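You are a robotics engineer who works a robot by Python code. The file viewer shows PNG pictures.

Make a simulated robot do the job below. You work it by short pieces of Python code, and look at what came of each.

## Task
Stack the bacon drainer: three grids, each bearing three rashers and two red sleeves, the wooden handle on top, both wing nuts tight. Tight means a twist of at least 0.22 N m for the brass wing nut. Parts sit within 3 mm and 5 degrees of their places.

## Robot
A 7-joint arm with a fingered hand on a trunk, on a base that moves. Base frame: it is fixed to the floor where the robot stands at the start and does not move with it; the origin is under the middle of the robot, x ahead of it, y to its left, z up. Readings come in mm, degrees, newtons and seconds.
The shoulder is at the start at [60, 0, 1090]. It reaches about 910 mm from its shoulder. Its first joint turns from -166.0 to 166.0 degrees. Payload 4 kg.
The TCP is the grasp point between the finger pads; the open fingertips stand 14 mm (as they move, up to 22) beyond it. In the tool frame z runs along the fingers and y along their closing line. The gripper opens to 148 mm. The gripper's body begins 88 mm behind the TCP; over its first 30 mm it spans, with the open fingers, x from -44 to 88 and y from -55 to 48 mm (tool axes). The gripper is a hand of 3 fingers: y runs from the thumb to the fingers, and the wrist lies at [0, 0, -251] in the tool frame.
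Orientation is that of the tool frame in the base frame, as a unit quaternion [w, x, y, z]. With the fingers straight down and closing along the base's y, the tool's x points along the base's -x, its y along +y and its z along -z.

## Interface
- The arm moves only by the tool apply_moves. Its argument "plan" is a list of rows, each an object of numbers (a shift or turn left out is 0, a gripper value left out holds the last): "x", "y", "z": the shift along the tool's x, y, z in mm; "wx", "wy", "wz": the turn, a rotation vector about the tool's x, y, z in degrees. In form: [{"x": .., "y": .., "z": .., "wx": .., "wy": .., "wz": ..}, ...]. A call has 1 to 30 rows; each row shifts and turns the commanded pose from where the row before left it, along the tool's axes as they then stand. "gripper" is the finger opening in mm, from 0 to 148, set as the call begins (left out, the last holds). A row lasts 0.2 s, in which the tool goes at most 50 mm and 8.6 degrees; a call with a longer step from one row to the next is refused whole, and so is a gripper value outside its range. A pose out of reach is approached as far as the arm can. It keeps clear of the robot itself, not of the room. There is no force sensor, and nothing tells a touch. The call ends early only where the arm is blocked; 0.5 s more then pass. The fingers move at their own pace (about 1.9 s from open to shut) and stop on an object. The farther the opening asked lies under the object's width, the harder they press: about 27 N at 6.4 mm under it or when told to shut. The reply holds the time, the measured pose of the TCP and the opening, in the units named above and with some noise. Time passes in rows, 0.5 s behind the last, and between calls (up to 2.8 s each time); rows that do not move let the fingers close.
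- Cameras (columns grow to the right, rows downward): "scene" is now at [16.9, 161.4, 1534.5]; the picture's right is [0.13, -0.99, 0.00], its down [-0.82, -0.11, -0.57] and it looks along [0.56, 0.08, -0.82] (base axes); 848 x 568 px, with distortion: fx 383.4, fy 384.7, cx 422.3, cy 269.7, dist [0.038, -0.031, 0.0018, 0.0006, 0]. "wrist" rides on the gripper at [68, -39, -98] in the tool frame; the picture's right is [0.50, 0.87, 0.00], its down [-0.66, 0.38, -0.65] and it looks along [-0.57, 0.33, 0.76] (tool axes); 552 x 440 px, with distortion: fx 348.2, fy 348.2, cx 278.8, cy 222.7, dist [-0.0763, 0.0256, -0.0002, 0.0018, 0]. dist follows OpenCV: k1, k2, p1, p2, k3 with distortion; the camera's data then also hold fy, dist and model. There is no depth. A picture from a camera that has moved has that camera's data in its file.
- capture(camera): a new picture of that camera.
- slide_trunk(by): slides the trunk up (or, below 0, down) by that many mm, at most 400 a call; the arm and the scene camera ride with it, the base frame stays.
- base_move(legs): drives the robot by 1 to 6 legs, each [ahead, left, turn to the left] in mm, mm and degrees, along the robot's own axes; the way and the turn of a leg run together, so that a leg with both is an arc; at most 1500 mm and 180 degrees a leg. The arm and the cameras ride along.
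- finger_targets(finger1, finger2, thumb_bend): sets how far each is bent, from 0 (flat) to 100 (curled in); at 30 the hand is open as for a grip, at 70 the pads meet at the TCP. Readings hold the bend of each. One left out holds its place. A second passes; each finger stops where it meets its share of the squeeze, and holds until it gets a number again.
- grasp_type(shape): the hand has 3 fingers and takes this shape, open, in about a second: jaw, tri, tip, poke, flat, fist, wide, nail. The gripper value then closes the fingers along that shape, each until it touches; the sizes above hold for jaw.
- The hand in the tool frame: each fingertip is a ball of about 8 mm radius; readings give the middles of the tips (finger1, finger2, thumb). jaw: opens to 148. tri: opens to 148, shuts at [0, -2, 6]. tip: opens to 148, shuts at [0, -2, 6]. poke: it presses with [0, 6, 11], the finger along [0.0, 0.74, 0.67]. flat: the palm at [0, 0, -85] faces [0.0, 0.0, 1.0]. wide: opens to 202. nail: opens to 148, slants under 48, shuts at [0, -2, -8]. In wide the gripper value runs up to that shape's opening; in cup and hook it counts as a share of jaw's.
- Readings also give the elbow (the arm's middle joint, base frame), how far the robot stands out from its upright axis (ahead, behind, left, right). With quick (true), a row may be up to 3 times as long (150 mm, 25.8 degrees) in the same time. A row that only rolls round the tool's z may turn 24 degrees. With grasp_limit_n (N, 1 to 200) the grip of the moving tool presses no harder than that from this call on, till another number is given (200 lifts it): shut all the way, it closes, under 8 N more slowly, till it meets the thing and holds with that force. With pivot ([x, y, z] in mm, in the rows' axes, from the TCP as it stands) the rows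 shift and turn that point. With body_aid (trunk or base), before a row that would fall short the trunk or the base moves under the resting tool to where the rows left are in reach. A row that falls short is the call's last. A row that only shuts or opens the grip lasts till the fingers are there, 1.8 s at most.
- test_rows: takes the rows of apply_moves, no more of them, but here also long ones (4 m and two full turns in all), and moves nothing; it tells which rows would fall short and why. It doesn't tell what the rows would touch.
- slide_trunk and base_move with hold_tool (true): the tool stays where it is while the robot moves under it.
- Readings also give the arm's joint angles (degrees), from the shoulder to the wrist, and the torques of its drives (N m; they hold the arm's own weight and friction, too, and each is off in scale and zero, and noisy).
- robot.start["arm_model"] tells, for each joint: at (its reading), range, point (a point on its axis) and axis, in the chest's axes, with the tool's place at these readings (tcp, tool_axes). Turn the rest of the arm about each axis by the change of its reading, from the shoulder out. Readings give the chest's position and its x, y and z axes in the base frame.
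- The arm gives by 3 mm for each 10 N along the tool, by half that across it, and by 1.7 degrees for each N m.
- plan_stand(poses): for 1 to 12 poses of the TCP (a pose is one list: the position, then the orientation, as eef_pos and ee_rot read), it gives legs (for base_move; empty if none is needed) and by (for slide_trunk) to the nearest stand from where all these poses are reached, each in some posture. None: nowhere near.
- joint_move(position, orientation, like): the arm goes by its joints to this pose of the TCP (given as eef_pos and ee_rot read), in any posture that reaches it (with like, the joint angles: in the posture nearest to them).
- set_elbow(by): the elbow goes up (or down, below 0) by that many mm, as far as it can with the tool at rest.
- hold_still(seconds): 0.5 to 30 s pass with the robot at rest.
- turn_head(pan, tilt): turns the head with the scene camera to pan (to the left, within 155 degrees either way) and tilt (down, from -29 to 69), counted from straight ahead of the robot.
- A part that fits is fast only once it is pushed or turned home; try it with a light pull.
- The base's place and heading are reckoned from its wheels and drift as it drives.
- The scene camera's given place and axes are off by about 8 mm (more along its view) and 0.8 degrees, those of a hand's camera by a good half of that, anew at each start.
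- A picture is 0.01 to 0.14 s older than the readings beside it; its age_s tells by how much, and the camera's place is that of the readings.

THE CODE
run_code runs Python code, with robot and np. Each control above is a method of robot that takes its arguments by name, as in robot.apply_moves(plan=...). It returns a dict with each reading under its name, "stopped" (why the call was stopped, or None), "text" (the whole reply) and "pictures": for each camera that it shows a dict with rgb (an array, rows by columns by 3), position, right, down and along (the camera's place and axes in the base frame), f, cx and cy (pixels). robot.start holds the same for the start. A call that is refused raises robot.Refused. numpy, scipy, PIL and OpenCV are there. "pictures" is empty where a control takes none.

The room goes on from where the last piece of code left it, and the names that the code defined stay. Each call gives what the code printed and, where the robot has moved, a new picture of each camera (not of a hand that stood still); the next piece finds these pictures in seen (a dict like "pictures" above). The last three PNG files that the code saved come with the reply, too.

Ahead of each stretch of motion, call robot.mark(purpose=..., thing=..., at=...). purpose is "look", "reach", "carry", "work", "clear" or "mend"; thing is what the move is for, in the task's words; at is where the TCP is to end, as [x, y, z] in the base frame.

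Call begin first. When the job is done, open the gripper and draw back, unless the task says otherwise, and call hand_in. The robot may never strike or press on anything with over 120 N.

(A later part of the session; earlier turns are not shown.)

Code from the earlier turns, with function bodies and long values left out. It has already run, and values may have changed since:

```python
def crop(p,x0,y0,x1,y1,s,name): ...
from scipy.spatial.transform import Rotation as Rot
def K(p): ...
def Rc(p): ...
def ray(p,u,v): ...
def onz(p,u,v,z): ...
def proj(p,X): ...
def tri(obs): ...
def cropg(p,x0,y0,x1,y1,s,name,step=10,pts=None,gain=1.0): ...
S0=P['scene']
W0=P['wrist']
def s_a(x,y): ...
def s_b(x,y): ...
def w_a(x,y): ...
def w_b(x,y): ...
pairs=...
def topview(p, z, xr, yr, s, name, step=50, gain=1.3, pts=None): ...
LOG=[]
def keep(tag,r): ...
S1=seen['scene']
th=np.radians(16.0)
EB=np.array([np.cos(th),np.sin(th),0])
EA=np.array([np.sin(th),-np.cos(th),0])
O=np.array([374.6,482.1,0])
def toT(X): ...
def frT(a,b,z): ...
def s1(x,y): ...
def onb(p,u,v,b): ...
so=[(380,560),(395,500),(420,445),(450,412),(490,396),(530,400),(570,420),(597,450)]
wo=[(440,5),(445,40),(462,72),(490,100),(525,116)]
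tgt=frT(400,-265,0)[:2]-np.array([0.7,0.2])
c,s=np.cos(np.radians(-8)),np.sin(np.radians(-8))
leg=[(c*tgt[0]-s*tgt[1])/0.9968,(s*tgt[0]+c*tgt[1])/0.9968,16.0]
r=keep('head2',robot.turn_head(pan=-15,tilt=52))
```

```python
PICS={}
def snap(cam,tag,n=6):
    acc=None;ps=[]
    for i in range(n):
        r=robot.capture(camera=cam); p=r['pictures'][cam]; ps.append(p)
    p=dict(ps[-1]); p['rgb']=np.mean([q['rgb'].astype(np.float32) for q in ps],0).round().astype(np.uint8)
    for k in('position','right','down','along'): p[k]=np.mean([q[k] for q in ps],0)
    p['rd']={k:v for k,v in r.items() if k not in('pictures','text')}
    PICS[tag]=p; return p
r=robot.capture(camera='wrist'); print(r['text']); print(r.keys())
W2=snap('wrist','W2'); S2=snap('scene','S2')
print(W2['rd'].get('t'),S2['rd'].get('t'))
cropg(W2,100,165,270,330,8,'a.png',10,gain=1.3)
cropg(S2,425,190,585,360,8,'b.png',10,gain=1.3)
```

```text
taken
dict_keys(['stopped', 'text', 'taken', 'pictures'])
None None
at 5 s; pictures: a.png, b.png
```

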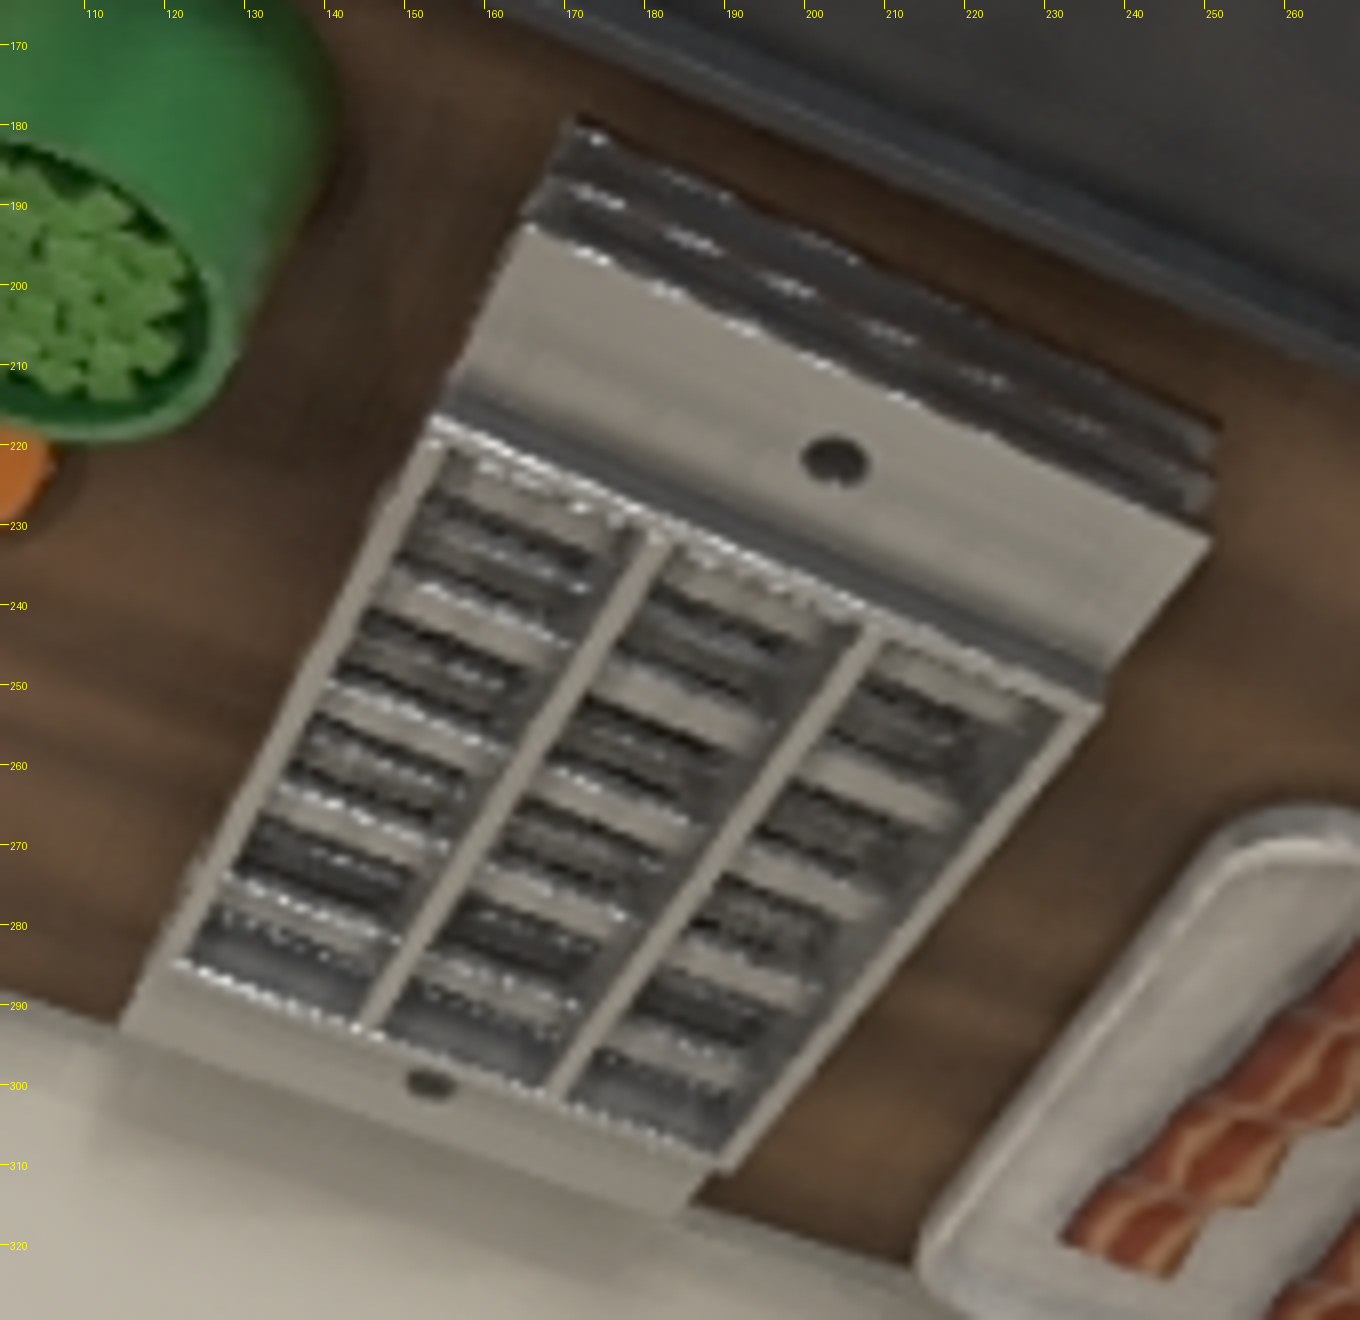

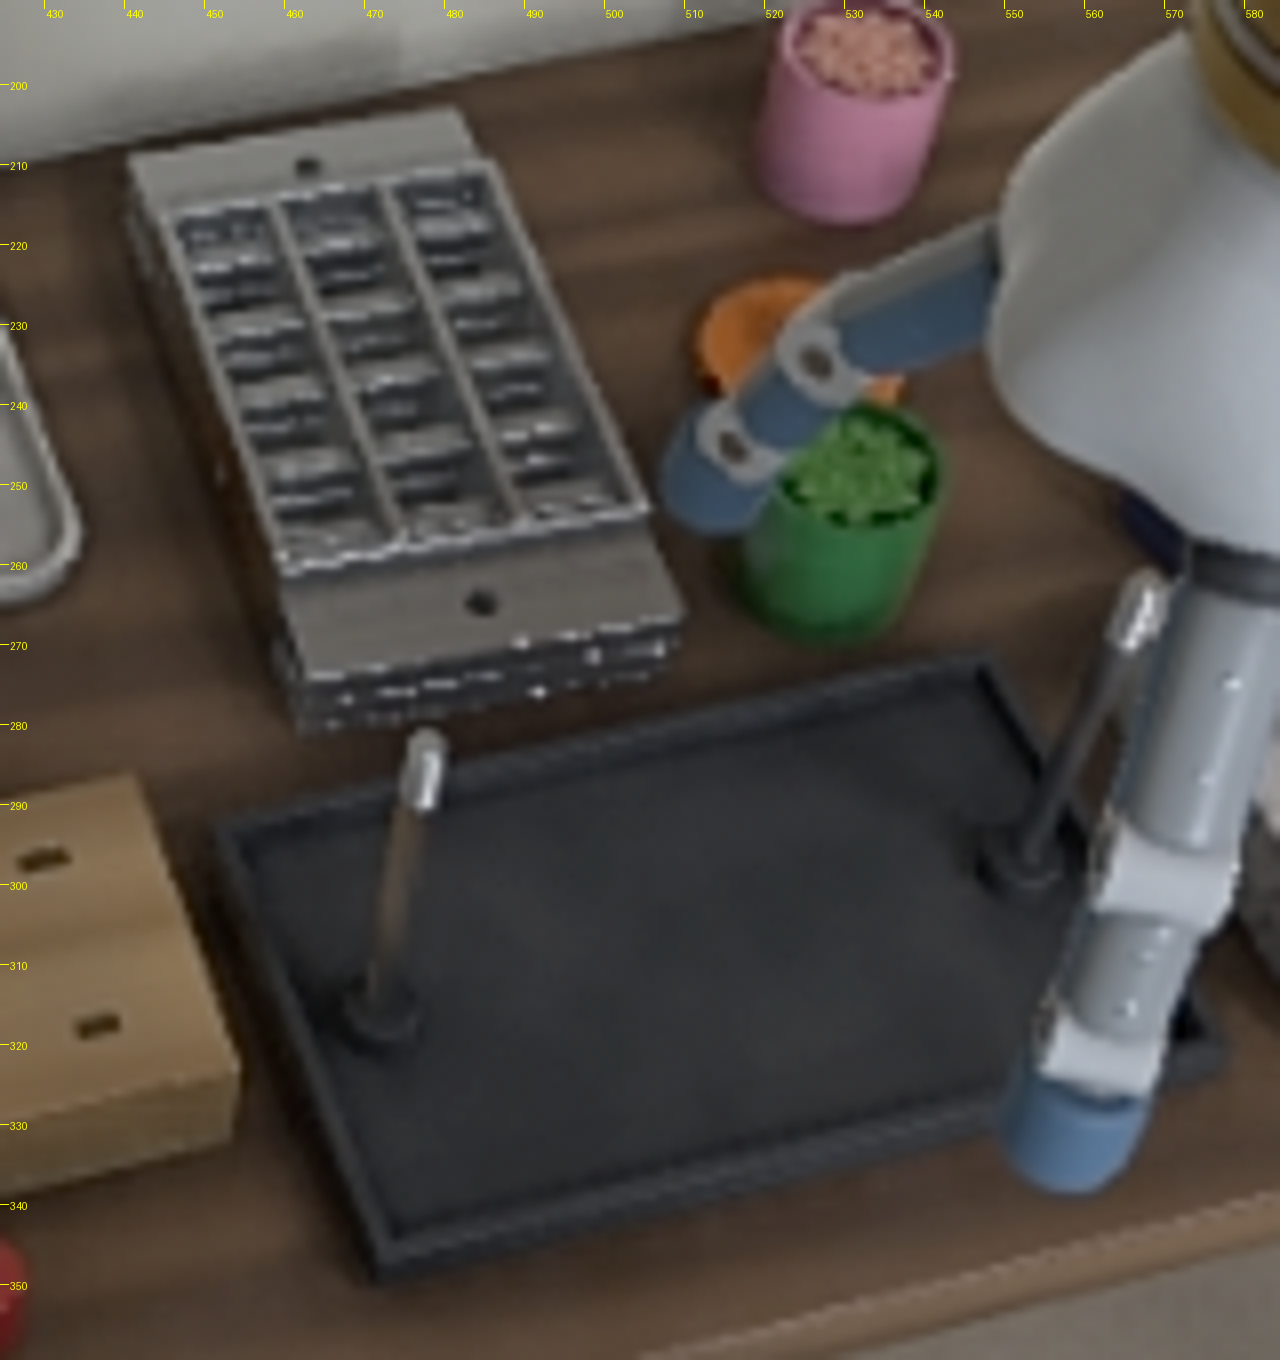

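```python
def w2(x,y): return (100+x/8-.5,165+y/8-.5)
def s2(x,y): return (425+x/8-.5,190+y/8-.5)
pr={'holeN':(s2(482,602),w2(835,461)),'holeF':(s2(308,166),w2(430,1083)),
'flNL':(s2(305,677),w2(1210,541)),'flNR':(s2(684,614),w2(527,226)),'flFL':(s2(128,157),w2(678,1218)),'flFR':(s2(455,108),w2(118,1027)),
'wallNL':(s2(280,572),w2(1103,709)),'wallNR':(s2(650,510),w2(433,418)),'wallFL':(s2(162,214),w2(726,1174)),'wallFR':(s2(490,162),w2(168,965)),
'botNL':(s2(298,730),w2(1222,428)),'botNR':(s2(678,668),w2(572,120)),
'div1N':(s2(402,548),w2(872,622)),'div2N':(s2(526,527),w2(661,532))}
for k,(a,b) in pr.items(): X,e=tri([(S2,*a),(W2,*b)]); print(k,toT(X),e)
cropg(W2,70,0,370,265,5,'a.png',20,gain=1.5)
cropg(W2,205,250,480,400,6,'b.png',20,gain=1.3)
```

```text
holeN [536.43 209.63 898.56] [0.8, 0.8]
holeF [545.98 378.71 900.88] [0.8, 0.8]
flNL [482.93 199.08 896.8 ] [0.4, 0.4]
flNR [587.37 192.5  897.3 ] [0.8, 0.8]
flFL [494.45 395.58 901.51] [0.3, 0.3]
flFR [598.01 391.55 900.49] [1.1, 1.1]
wallNL [485.11 227.97 906.61] [1.0, 1.0]
wallNR [588.67 222.16 906.52] [1.2, 1.2]
wallFL [494.43 361.92 910.96] [1.5, 1.5]
wallFR [594.18 356.4  910.23] [0.6, 0.6]
botNL [483.03 198.87 872.49] [0.3, 0.3]
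botNR [587.45 188.3  878.28] [0.4, 0.4]
div1N [520.94 230.42 903.45] [1.8, 1.8]
div2N [554.26 225.7  906.87] [1.6, 1.6]
at 5 s; pictures: a.png, b.png
```

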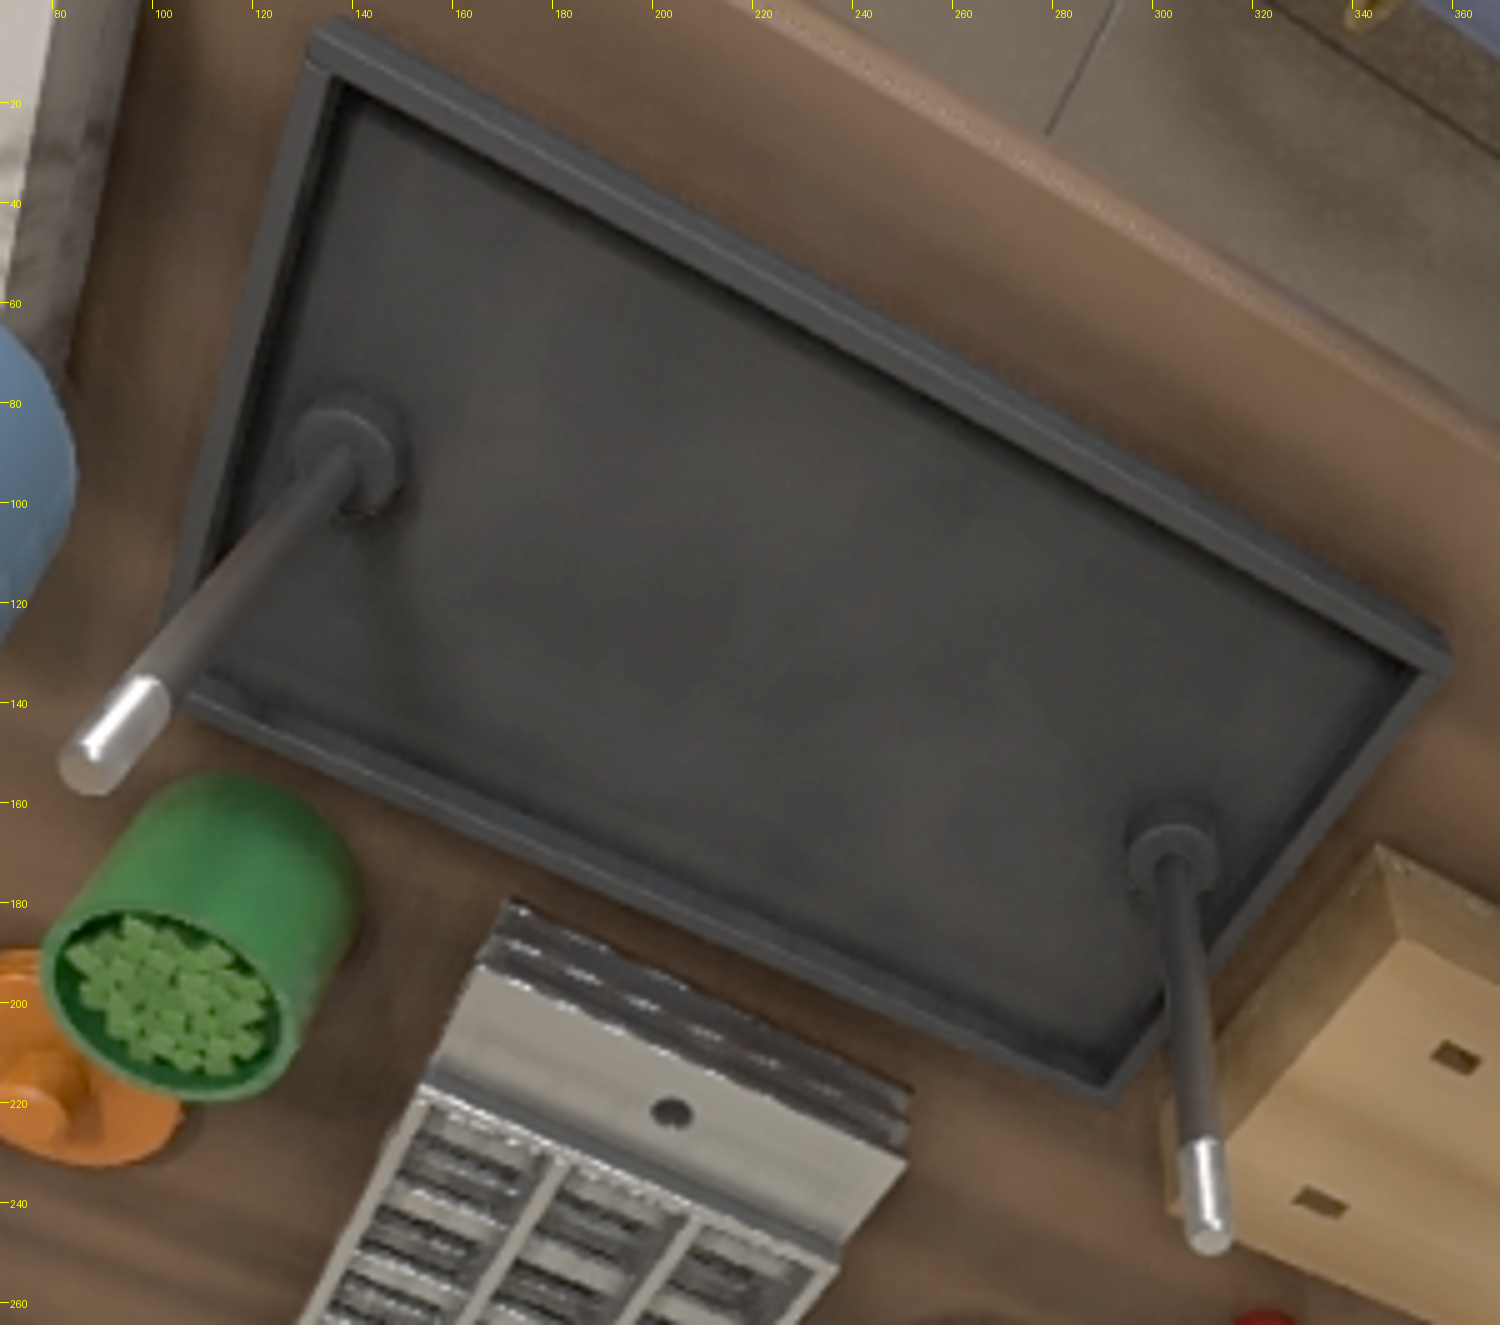

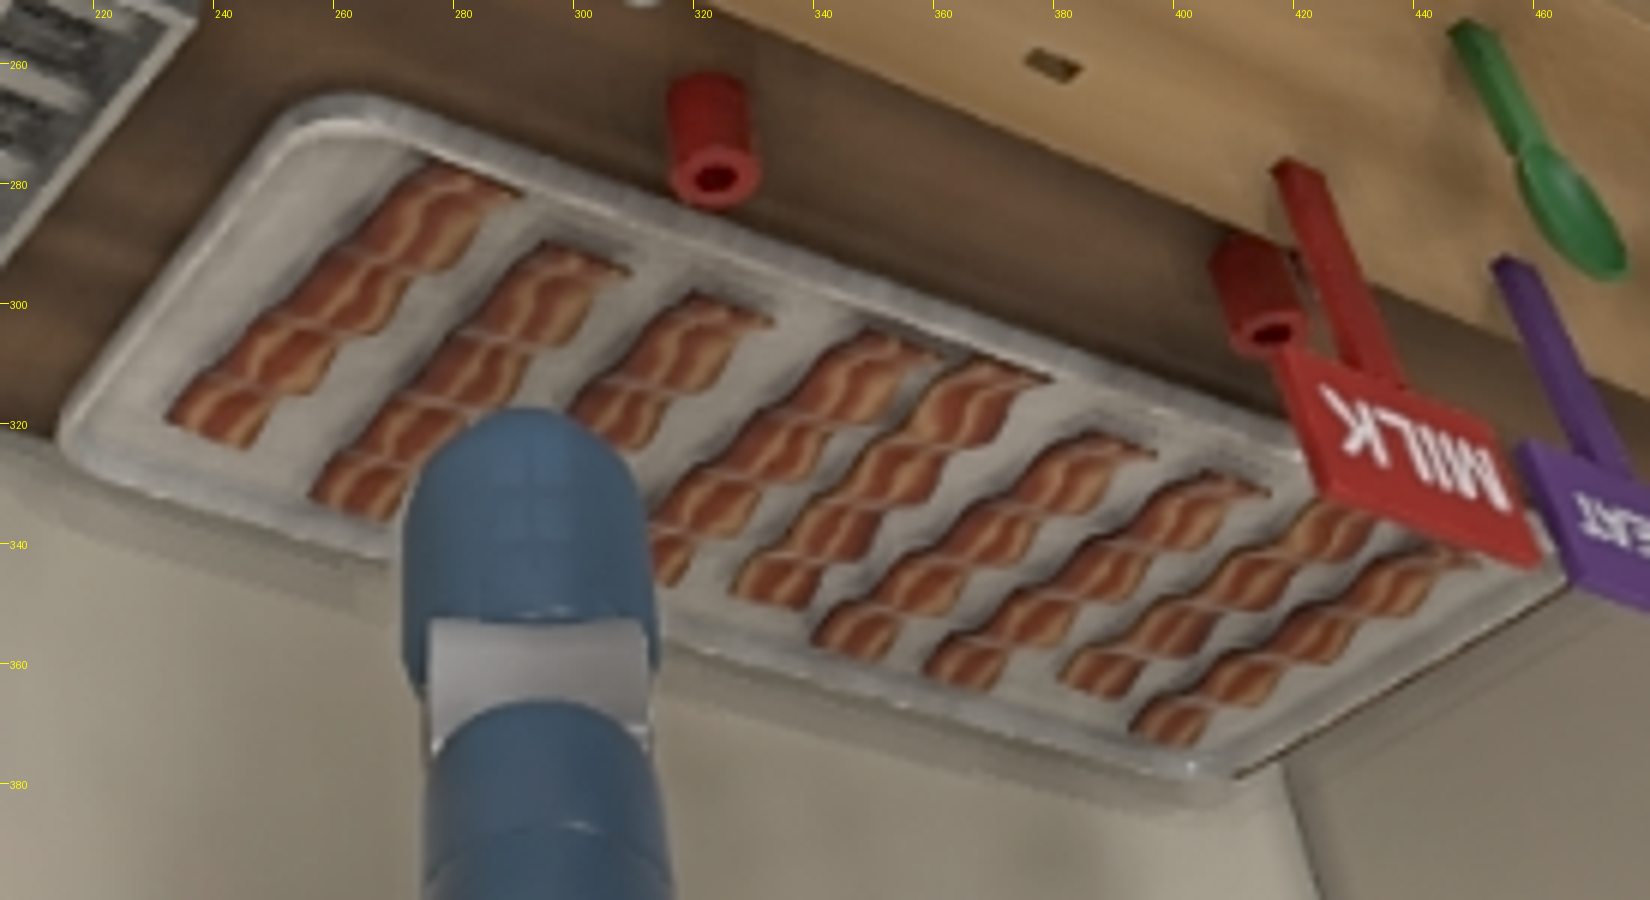

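```python
from scipy.spatial.transform import Slerp
from scipy.optimize import least_squares
RT=np.array([EA,EB,[0,0,1.]])      # base->table
def q2R(q): return Rot.from_quat([q[1],q[2],q[3],q[0]]).as_matrix()
def R2q(R): q=Rot.from_matrix(R).as_quat(); return [float(q[3]),float(q[0]),float(q[1]),float(q[2])]
R0=np.array([[0,-1,0],[-1,0,0],[0,0,-1.]]).T
def ori(psi,tilt=0,toward=0):
    # psi: roll about tool z (clockwise from above); tilt: fingers point toward the azimuth 'toward' (deg, 0=+b, 90=+a)
    R=R0@Rot.from_euler('z',psi,degrees=True).as_matrix()
    d=np.array([np.sin(np.radians(toward)),np.cos(np.radians(toward)),0]); ax=np.cross([0,0,-1.],d)
    return Rot.from_rotvec(ax*np.radians(tilt)).as_matrix()@R
LAST=dict(LOG[-1][1])
def pose(r=None):
    r=r or LAST; return toT(r['eef_pos']),RT@q2R(r['ee_rot'])
def psi_of(R):
    M=R0.T@R; return np.degrees(np.arctan2(M[1,0]-M[0,1],M[0,0]+M[1,1]))
def show(r=None):
    r=r or LAST; p,R=pose(r)
    print('t',r['t'],'T',p,'psi %.2f'%psi_of(R),'zax',R[:,2].round(4).tolist(),'gap',r['finger_gap'],'stop',r.get('stopped'))
    print('   q',r['joint angles'],'tq',r['joint torques'],'elbow',toT(r['elbow']),'tips',r['fingertips'])
def mkrows(wps,v=40,w=8.0,acc=14,blend=25,start=None,vend=None):
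    p0,Rs=start or pose()
    Ps=[np.array(p0,float)]+[np.array(x[0],float) for x in wps]; Rs=[Rs]+[x[1] for x in wps]
    vs=[x[2] if len(x)>2 else v for x in wps]
    # dense polyline, parameter = time at top speed (rows)
    pts=[];qs=[];dt=0.02
    for i in range(len(wps)):
        L=np.linalg.norm(Ps[i+1]-Ps[i]); rv=Rot.from_matrix(Rs[i].T@Rs[i+1]).as_rotvec(); A=np.degrees(np.linalg.norm(rv))
        n=max(2,int(np.ceil(max(L/vs[i],A/w)/dt)))
        for t in np.arange(n)/n:
            pts.append(Ps[i]+t*(Ps[i+1]-Ps[i])); qs.append(Rot.from_matrix(Rs[i]@Rot.from_rotvec(rv*t).as_matrix()).as_quat())
    pts.append(Ps[-1]);qs.append(Rot.from_matrix(Rs[-1]).as_quat())
    qs=np.array(qs)
    for i in range(1,len(qs)):
        if qs[i]@qs[i-1]<0: qs[i]*=-1
    D=np.hstack([np.array(pts),qs])
    m=max(1,int(blend/25*1.5/dt))   # box filter: eases ends and rounds corners
    D=np.vstack([np.repeat(D[:1],m,0),D,np.repeat(D[-1:],m,0)])
    C=np.cumsum(np.vstack([np.zeros((1,7)),D]),0); D=(C[m:]-C[:-m])/m
    n=int(np.ceil((len(D)-1)*dt-1e-6)); idx=np.round(np.linspace(0,len(D)-1,n+1)).astype(int)
    rows=[];pp=Ps[0];Rp=Rs[0];path=[]
    for i in idx[1:]:
        p=D[i,:3];R=Rot.from_quat(D[i,3:]).as_matrix()
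        d=Rp.T@(p-pp); rv=np.degrees(Rot.from_matrix(Rp.T@R).as_rotvec())
        rows.append(dict(zip(('x','y','z','wx','wy','wz'),[round(float(t),3) for t in (*d,*rv)]))); pp=p;Rp=R;path.append((p,R))
    return rows,path
def upd(r,tag='move'):
    global LAST
    LAST={k:v for k,v in r.items() if k not in('pictures','text')}; LOG.append((tag,LAST,{})); return r
def go(wps,gripper=None,limit=None,quiet=False,**kw):
    rows,path=mkrows(wps,**kw)
    for i in range(0,len(rows),30):
        a={'plan':rows[i:i+30]}
        if gripper is not None and i==0: a['gripper']=float(gripper)
        if limit is not None and i==0: a['grasp_limit_n']=limit
        r=upd(robot.apply_moves(**a))
        if r['stopped']: print(r['text']); break
    if not quiet: show(); print('   rows',len(rows),'err',pose()[0]-np.array(wps[-1][0]))
    return r
def test(wps,**kw):
    rows,path=mkrows(wps,**kw); r=robot.test_rows(plan=rows[:30]); print(len(rows),r['text']); return r
def mark(purpose,thing,at): robot.mark(purpose=purpose,thing=thing,at=[round(float(x),1) for x in frT(*at)])
def snap(cam,tag,n=6):
    ps=[robot.capture(camera=cam)['pictures'][cam] for i in range(n)]
    p=dict(ps[-1]); p['rgb']=np.mean([q['rgb'].astype(np.float32) for q in ps],0).round().astype(np.uint8)
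    for k in('position','right','down','along'): p[k]=np.mean([q[k] for q in ps],0)
    p['sd']=np.std([q['position'] for q in ps],0); p['rd']=dict(LAST); PICS[tag]=p; return p
W2=snap('wrist','W2'); print(W2['sd']); show()
pp,RR=pose()
print('cam in tool',RR.T@(toT(W2['position'])-pp)); print((RR.T@RT@Rc(W2)).round(4).tolist())
print((q2R(robot.start['ee_rot']).T@(W0['position']-np.array(robot.start['eef_pos']))))
test([((541,294,960),ori(0))])
test([((541,294,1060),ori(0)),((64,338,1000),ori(0)),((64,338,882),ori(0))])
test([((556,93,1030),ori(90)),((556,93,895),ori(90))])
```

```text
[0. 0. 0.]
t 4.5 T [ 550.86   15.67 1098.8 ] psi 0.37 zax [-0.0003, -0.002, -1.0] gap 147.6 stop None
   q [17.7, -14.1, -12.8, 123.8, -3.3, 70.0, -119.0] tq [0.4, -4.19, 1.13, -7.13, -0.03, -0.02, -0.03] elbow [ 393.76 -257.93 1423.  ] tips [[71.2, 41.0, 6.3], [-71.6, 40.8, 6.7], [0.1, -81.8, 6.2]]
cam in tool [ 68.92 -38.9  -96.27]
[[0.5, -0.654, -0.5678], [0.866, 0.3782, 0.3269], [0.0009, -0.6552, 0.7555]]
[ 68.3  -40.4  -98.76]
10 every row is in reach
fingertips at the last pose, as now bent (base frame): [[727.0, 63.0, 954.0], [864.0, 102.0, 954.0], [829.0, -35.0, 954.0]]
24 every row is in reach
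fingertips at the last pose, as now bent (base frame): [[638.0, 534.0, 875.0], [775.0, 573.0, 876.0], [740.0, 435.0, 875.0]]
17 every row is in reach
fingertips at the last pose, as now bent (base frame): [[638.0, 53.0, 888.0], [677.0, -83.0, 888.0], [540.0, -49.0, 888.0]]
at 5 s; pictures: scene, wrist
```

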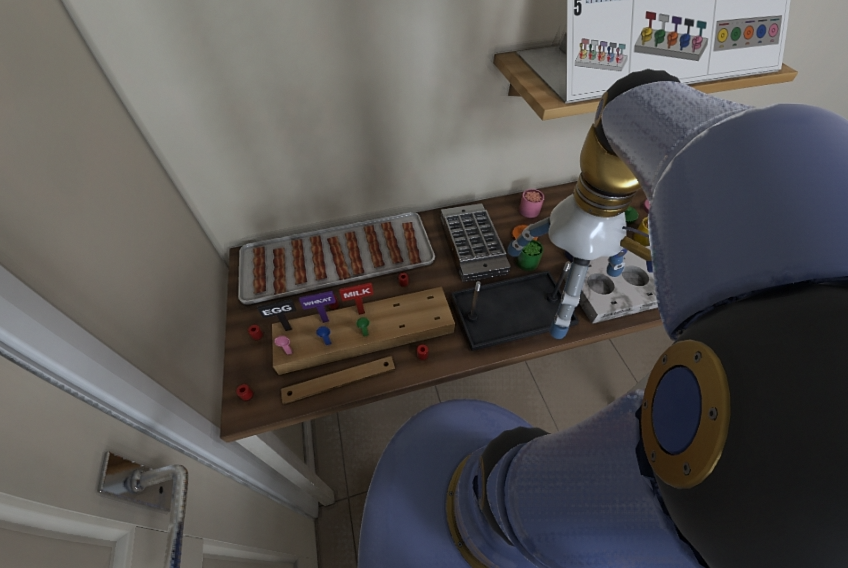

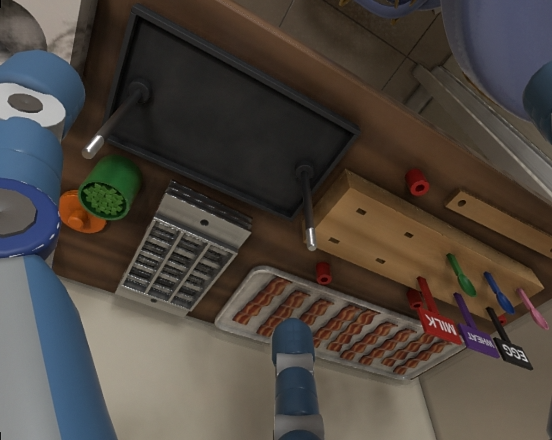

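```python
Rt0=np.array(robot.start['arm_model']['tool_axes']).T
MNT=Rt0.T@Rc(W0); U,_,Vt=np.linalg.svd(MNT); MNT=U@Vt; print(MNT.round(4).tolist())
CNOM=np.array([68.2,-39.4,-98.0])
def tpose(p):
    Rcm=RT@Rc(p); U,_,Vt=np.linalg.svd(Rcm); R=U@Vt@MNT.T; return toT(p['position'])-R@CNOM,R
def cur():
    return tpose(robot.capture(camera='wrist')['pictures']['wrist'])
print(cur()[0],psi_of(cur()[1]))
CMD=cur()
def go(wps,gripper=None,limit=None,quiet=False,**kw):
    global CMD
    rows,path=mkrows(wps,start=CMD,**kw)
    for i in range(0,len(rows),30):
        a={'plan':rows[i:i+30]}
        if gripper is not None and i==0: a['gripper']=float(gripper)
        if limit is not None and i==0: a['grasp_limit_n']=limit
        r=upd(robot.apply_moves(**a))
        if r['stopped']: print(r['text']); break
    c=cur()
    CMD=c if r['stopped'] else (np.array(wps[-1][0],float),wps[-1][1])
    if not quiet:
        show(); print('   rows',len(rows),'camTCP',c[0],'err',c[0]-np.array(wps[-1][0]),'rot err',np.degrees(Rot.from_matrix(c[1]@wps[-1][1].T).as_rotvec()))
    return r
mark('reach','the first grid',(541,294,912))
r=go([((546,150,1045),ori(1.5))],gripper=106)
W3=snap('wrist','W3')
```

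```text
[[0.5, -0.6557, -0.5657], [0.866, 0.3787, 0.3264], [0.0002, -0.6532, 0.7572]]
[ 550.29   15.22 1097.29] 0.37236539188711004
t 6.2 T [ 546.17  150.59 1047.4 ] psi 1.41 zax [-0.0006, -0.004, -1.0] gap 103.7 stop None
   q [13.4, 8.9, -8.9, 109.1, 1.5, 62.3, -111.9] tq [0.27, -11.43, 0.42, -6.68, 0.06, -0.07, -0.02] elbow [ 426.32 -126.61 1417.9 ] tips [[53.5, 29.3, 5.8], [-51.6, 30.0, 6.2], [0.4, -60.5, 6.0]]
   rows 6 camTCP [ 547.14  148.54 1045.44] err [ 1.14 -1.46  0.44] rot err [-0.16  0.05  0.08]
at 6 s; pictures: scene, wrist
```

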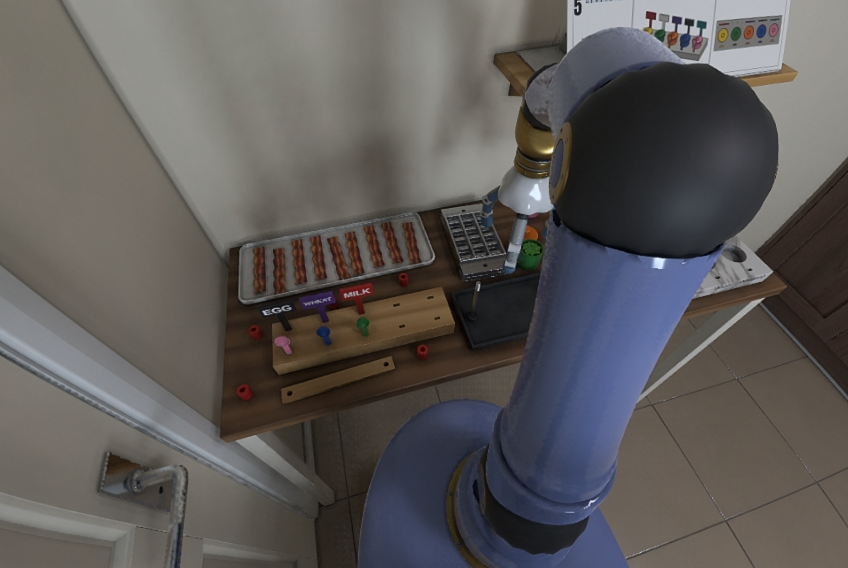

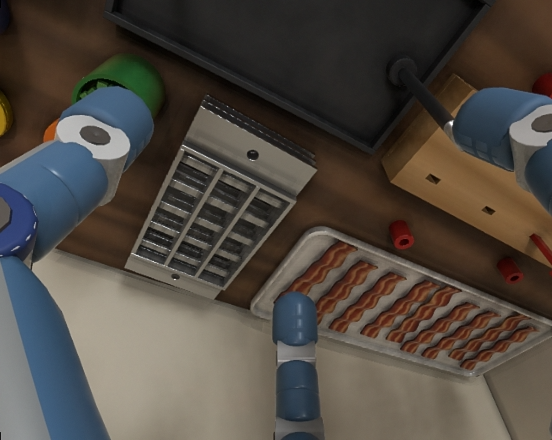

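```python
S3=snap('scene','S3')
print(S3['position'],S2['position'])
cropg(S2,480,30,700,270,5,'a.png',20,gain=1.4)
cropg(S3,480,30,640,280,5,'b.png',20,gain=1.4)
cropg(S1,490,210,690,500,4,'c.png',20,gain=1.4)
```

```text
[ 207.6  152.5 1539.1] [ 207.5  152.5 1539.1]
at 6 s; pictures: a.png, b.png, c.png
```

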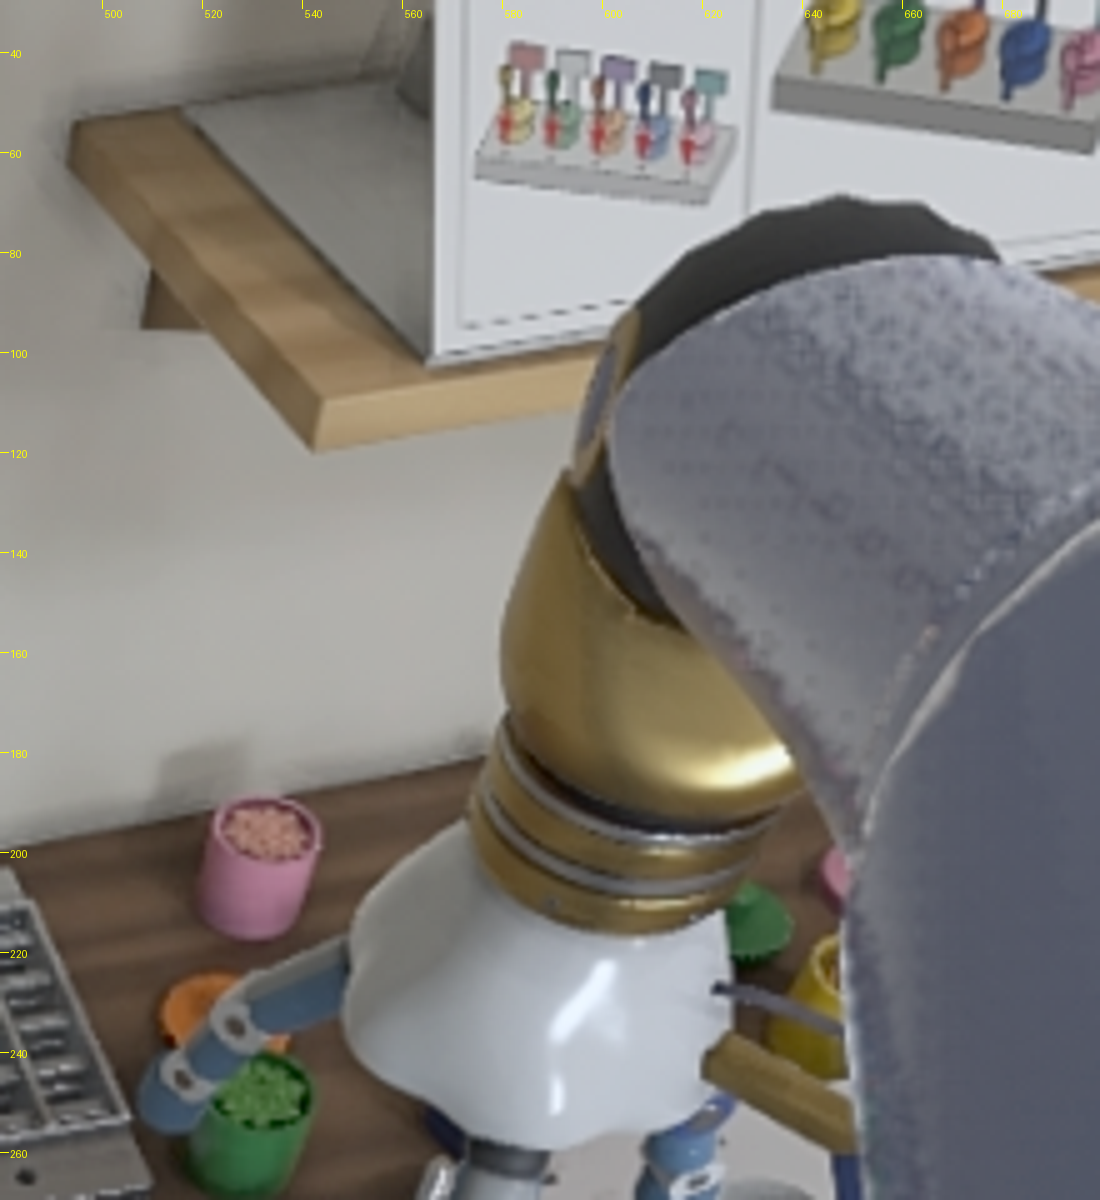

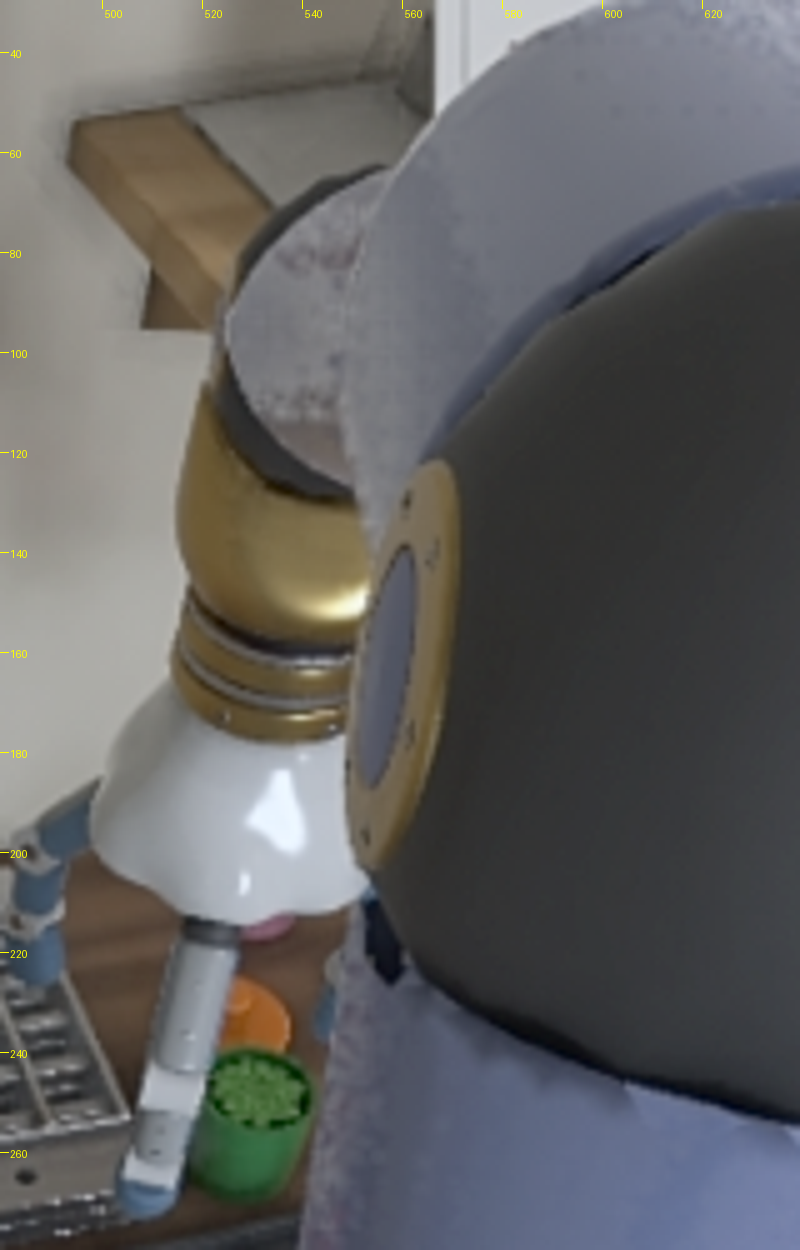

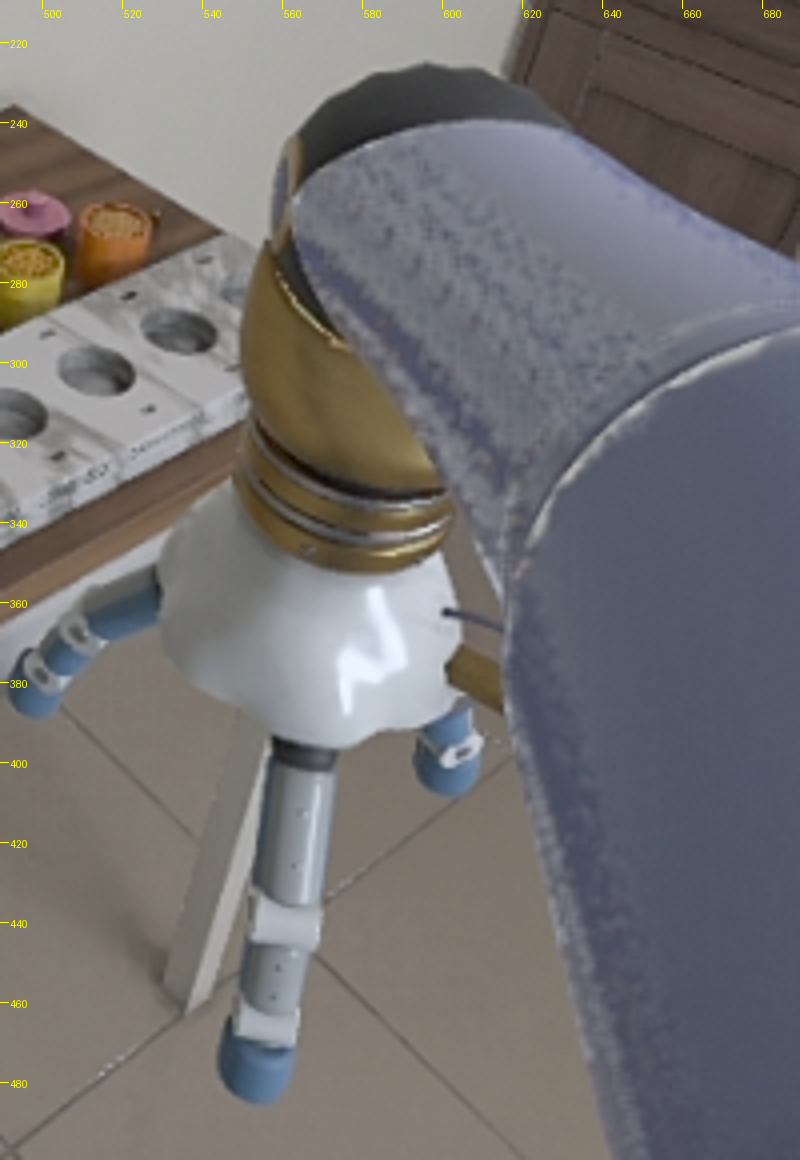

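```python
def s2c(x,y): return (480+x/5-.5,30+y/5-.5)
print('shelf FL top',*[f(x) for f,x in zip((toT,str),tri([(S1,*s1(328,418)),(S2,*s2c(323,400)),(S0,540+263/5,152/5)]))])
print('shelf FL bot',*[f(x) for f,x in zip((toT,str),tri([(S1,*s1(334,463)),(S2,*s2c(316,452)),(S0,540+250/5,207/5)]))])
print('shelf BL top',*[f(x) for f,x in zip((toT,str),tri([(S1,*s1(86,250)),(S2,*s2c(75,122))]))])
print('bracket',*[f(x) for f,x in zip((toT,str),tri([(S1,*s1(197,412)),(S2,*s2c(143,328)),(S0,540+106/5,142/5)]))])
def raydist(p,uv,X):
    o,d=ray(p,*uv); v=X-o; return np.linalg.norm(v-d*(v@d))
wr=frT(550.3,15.2,1097.3+251)
print([round(raydist(S2,s2c(*q),wr),1) for q in [(840,195),(700,250),(625,315),(575,440),(990,245)]])
wr=np.array([287.6,-148.8,1098.1+251]); print([round(raydist(S1,(490+x/4,210+y/4),wr),1) for x,y in [(428,63),(330,105),(272,200),(540,105)]])
print([round(raydist(S1,(490+x/4,210+y/4),wr-[0,0,dz]),1) for x,y,dz in [(240,350,55),(233,480,105),(157,600,160)]])
cropg(W3,115,85,325,305,6,'a.png',10,gain=1.3)
cropg(W3,0,70,180,290,6,'b.png',10,gain=1.2)
cropg(W3,250,280,350,440,8,'c.png',10,gain=1.2)
```

```text
shelf FL top [ 616.37  260.05 1208.79] [1.0, 1.7, 2.3]
shelf FL bot [ 617.    257.74 1191.64] [1.4, 1.3, 2.4]
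shelf BL top [ 622.8   488.58 1199.14] [0.2, 0.2]
bracket [ 659.71  467.86 1121.09] [1.6, 1.7, 3.1]
[np.float64(35.8), np.float64(35.1), np.float64(36.5), np.float64(37.5), np.float64(36.0)]
[np.float64(34.1), np.float64(34.0), np.float64(37.9), np.float64(32.9)]
[np.float64(36.1), np.float64(29.3), np.float64(42.8)]
at 6 s; pictures: a.png, b.png, c.png
```

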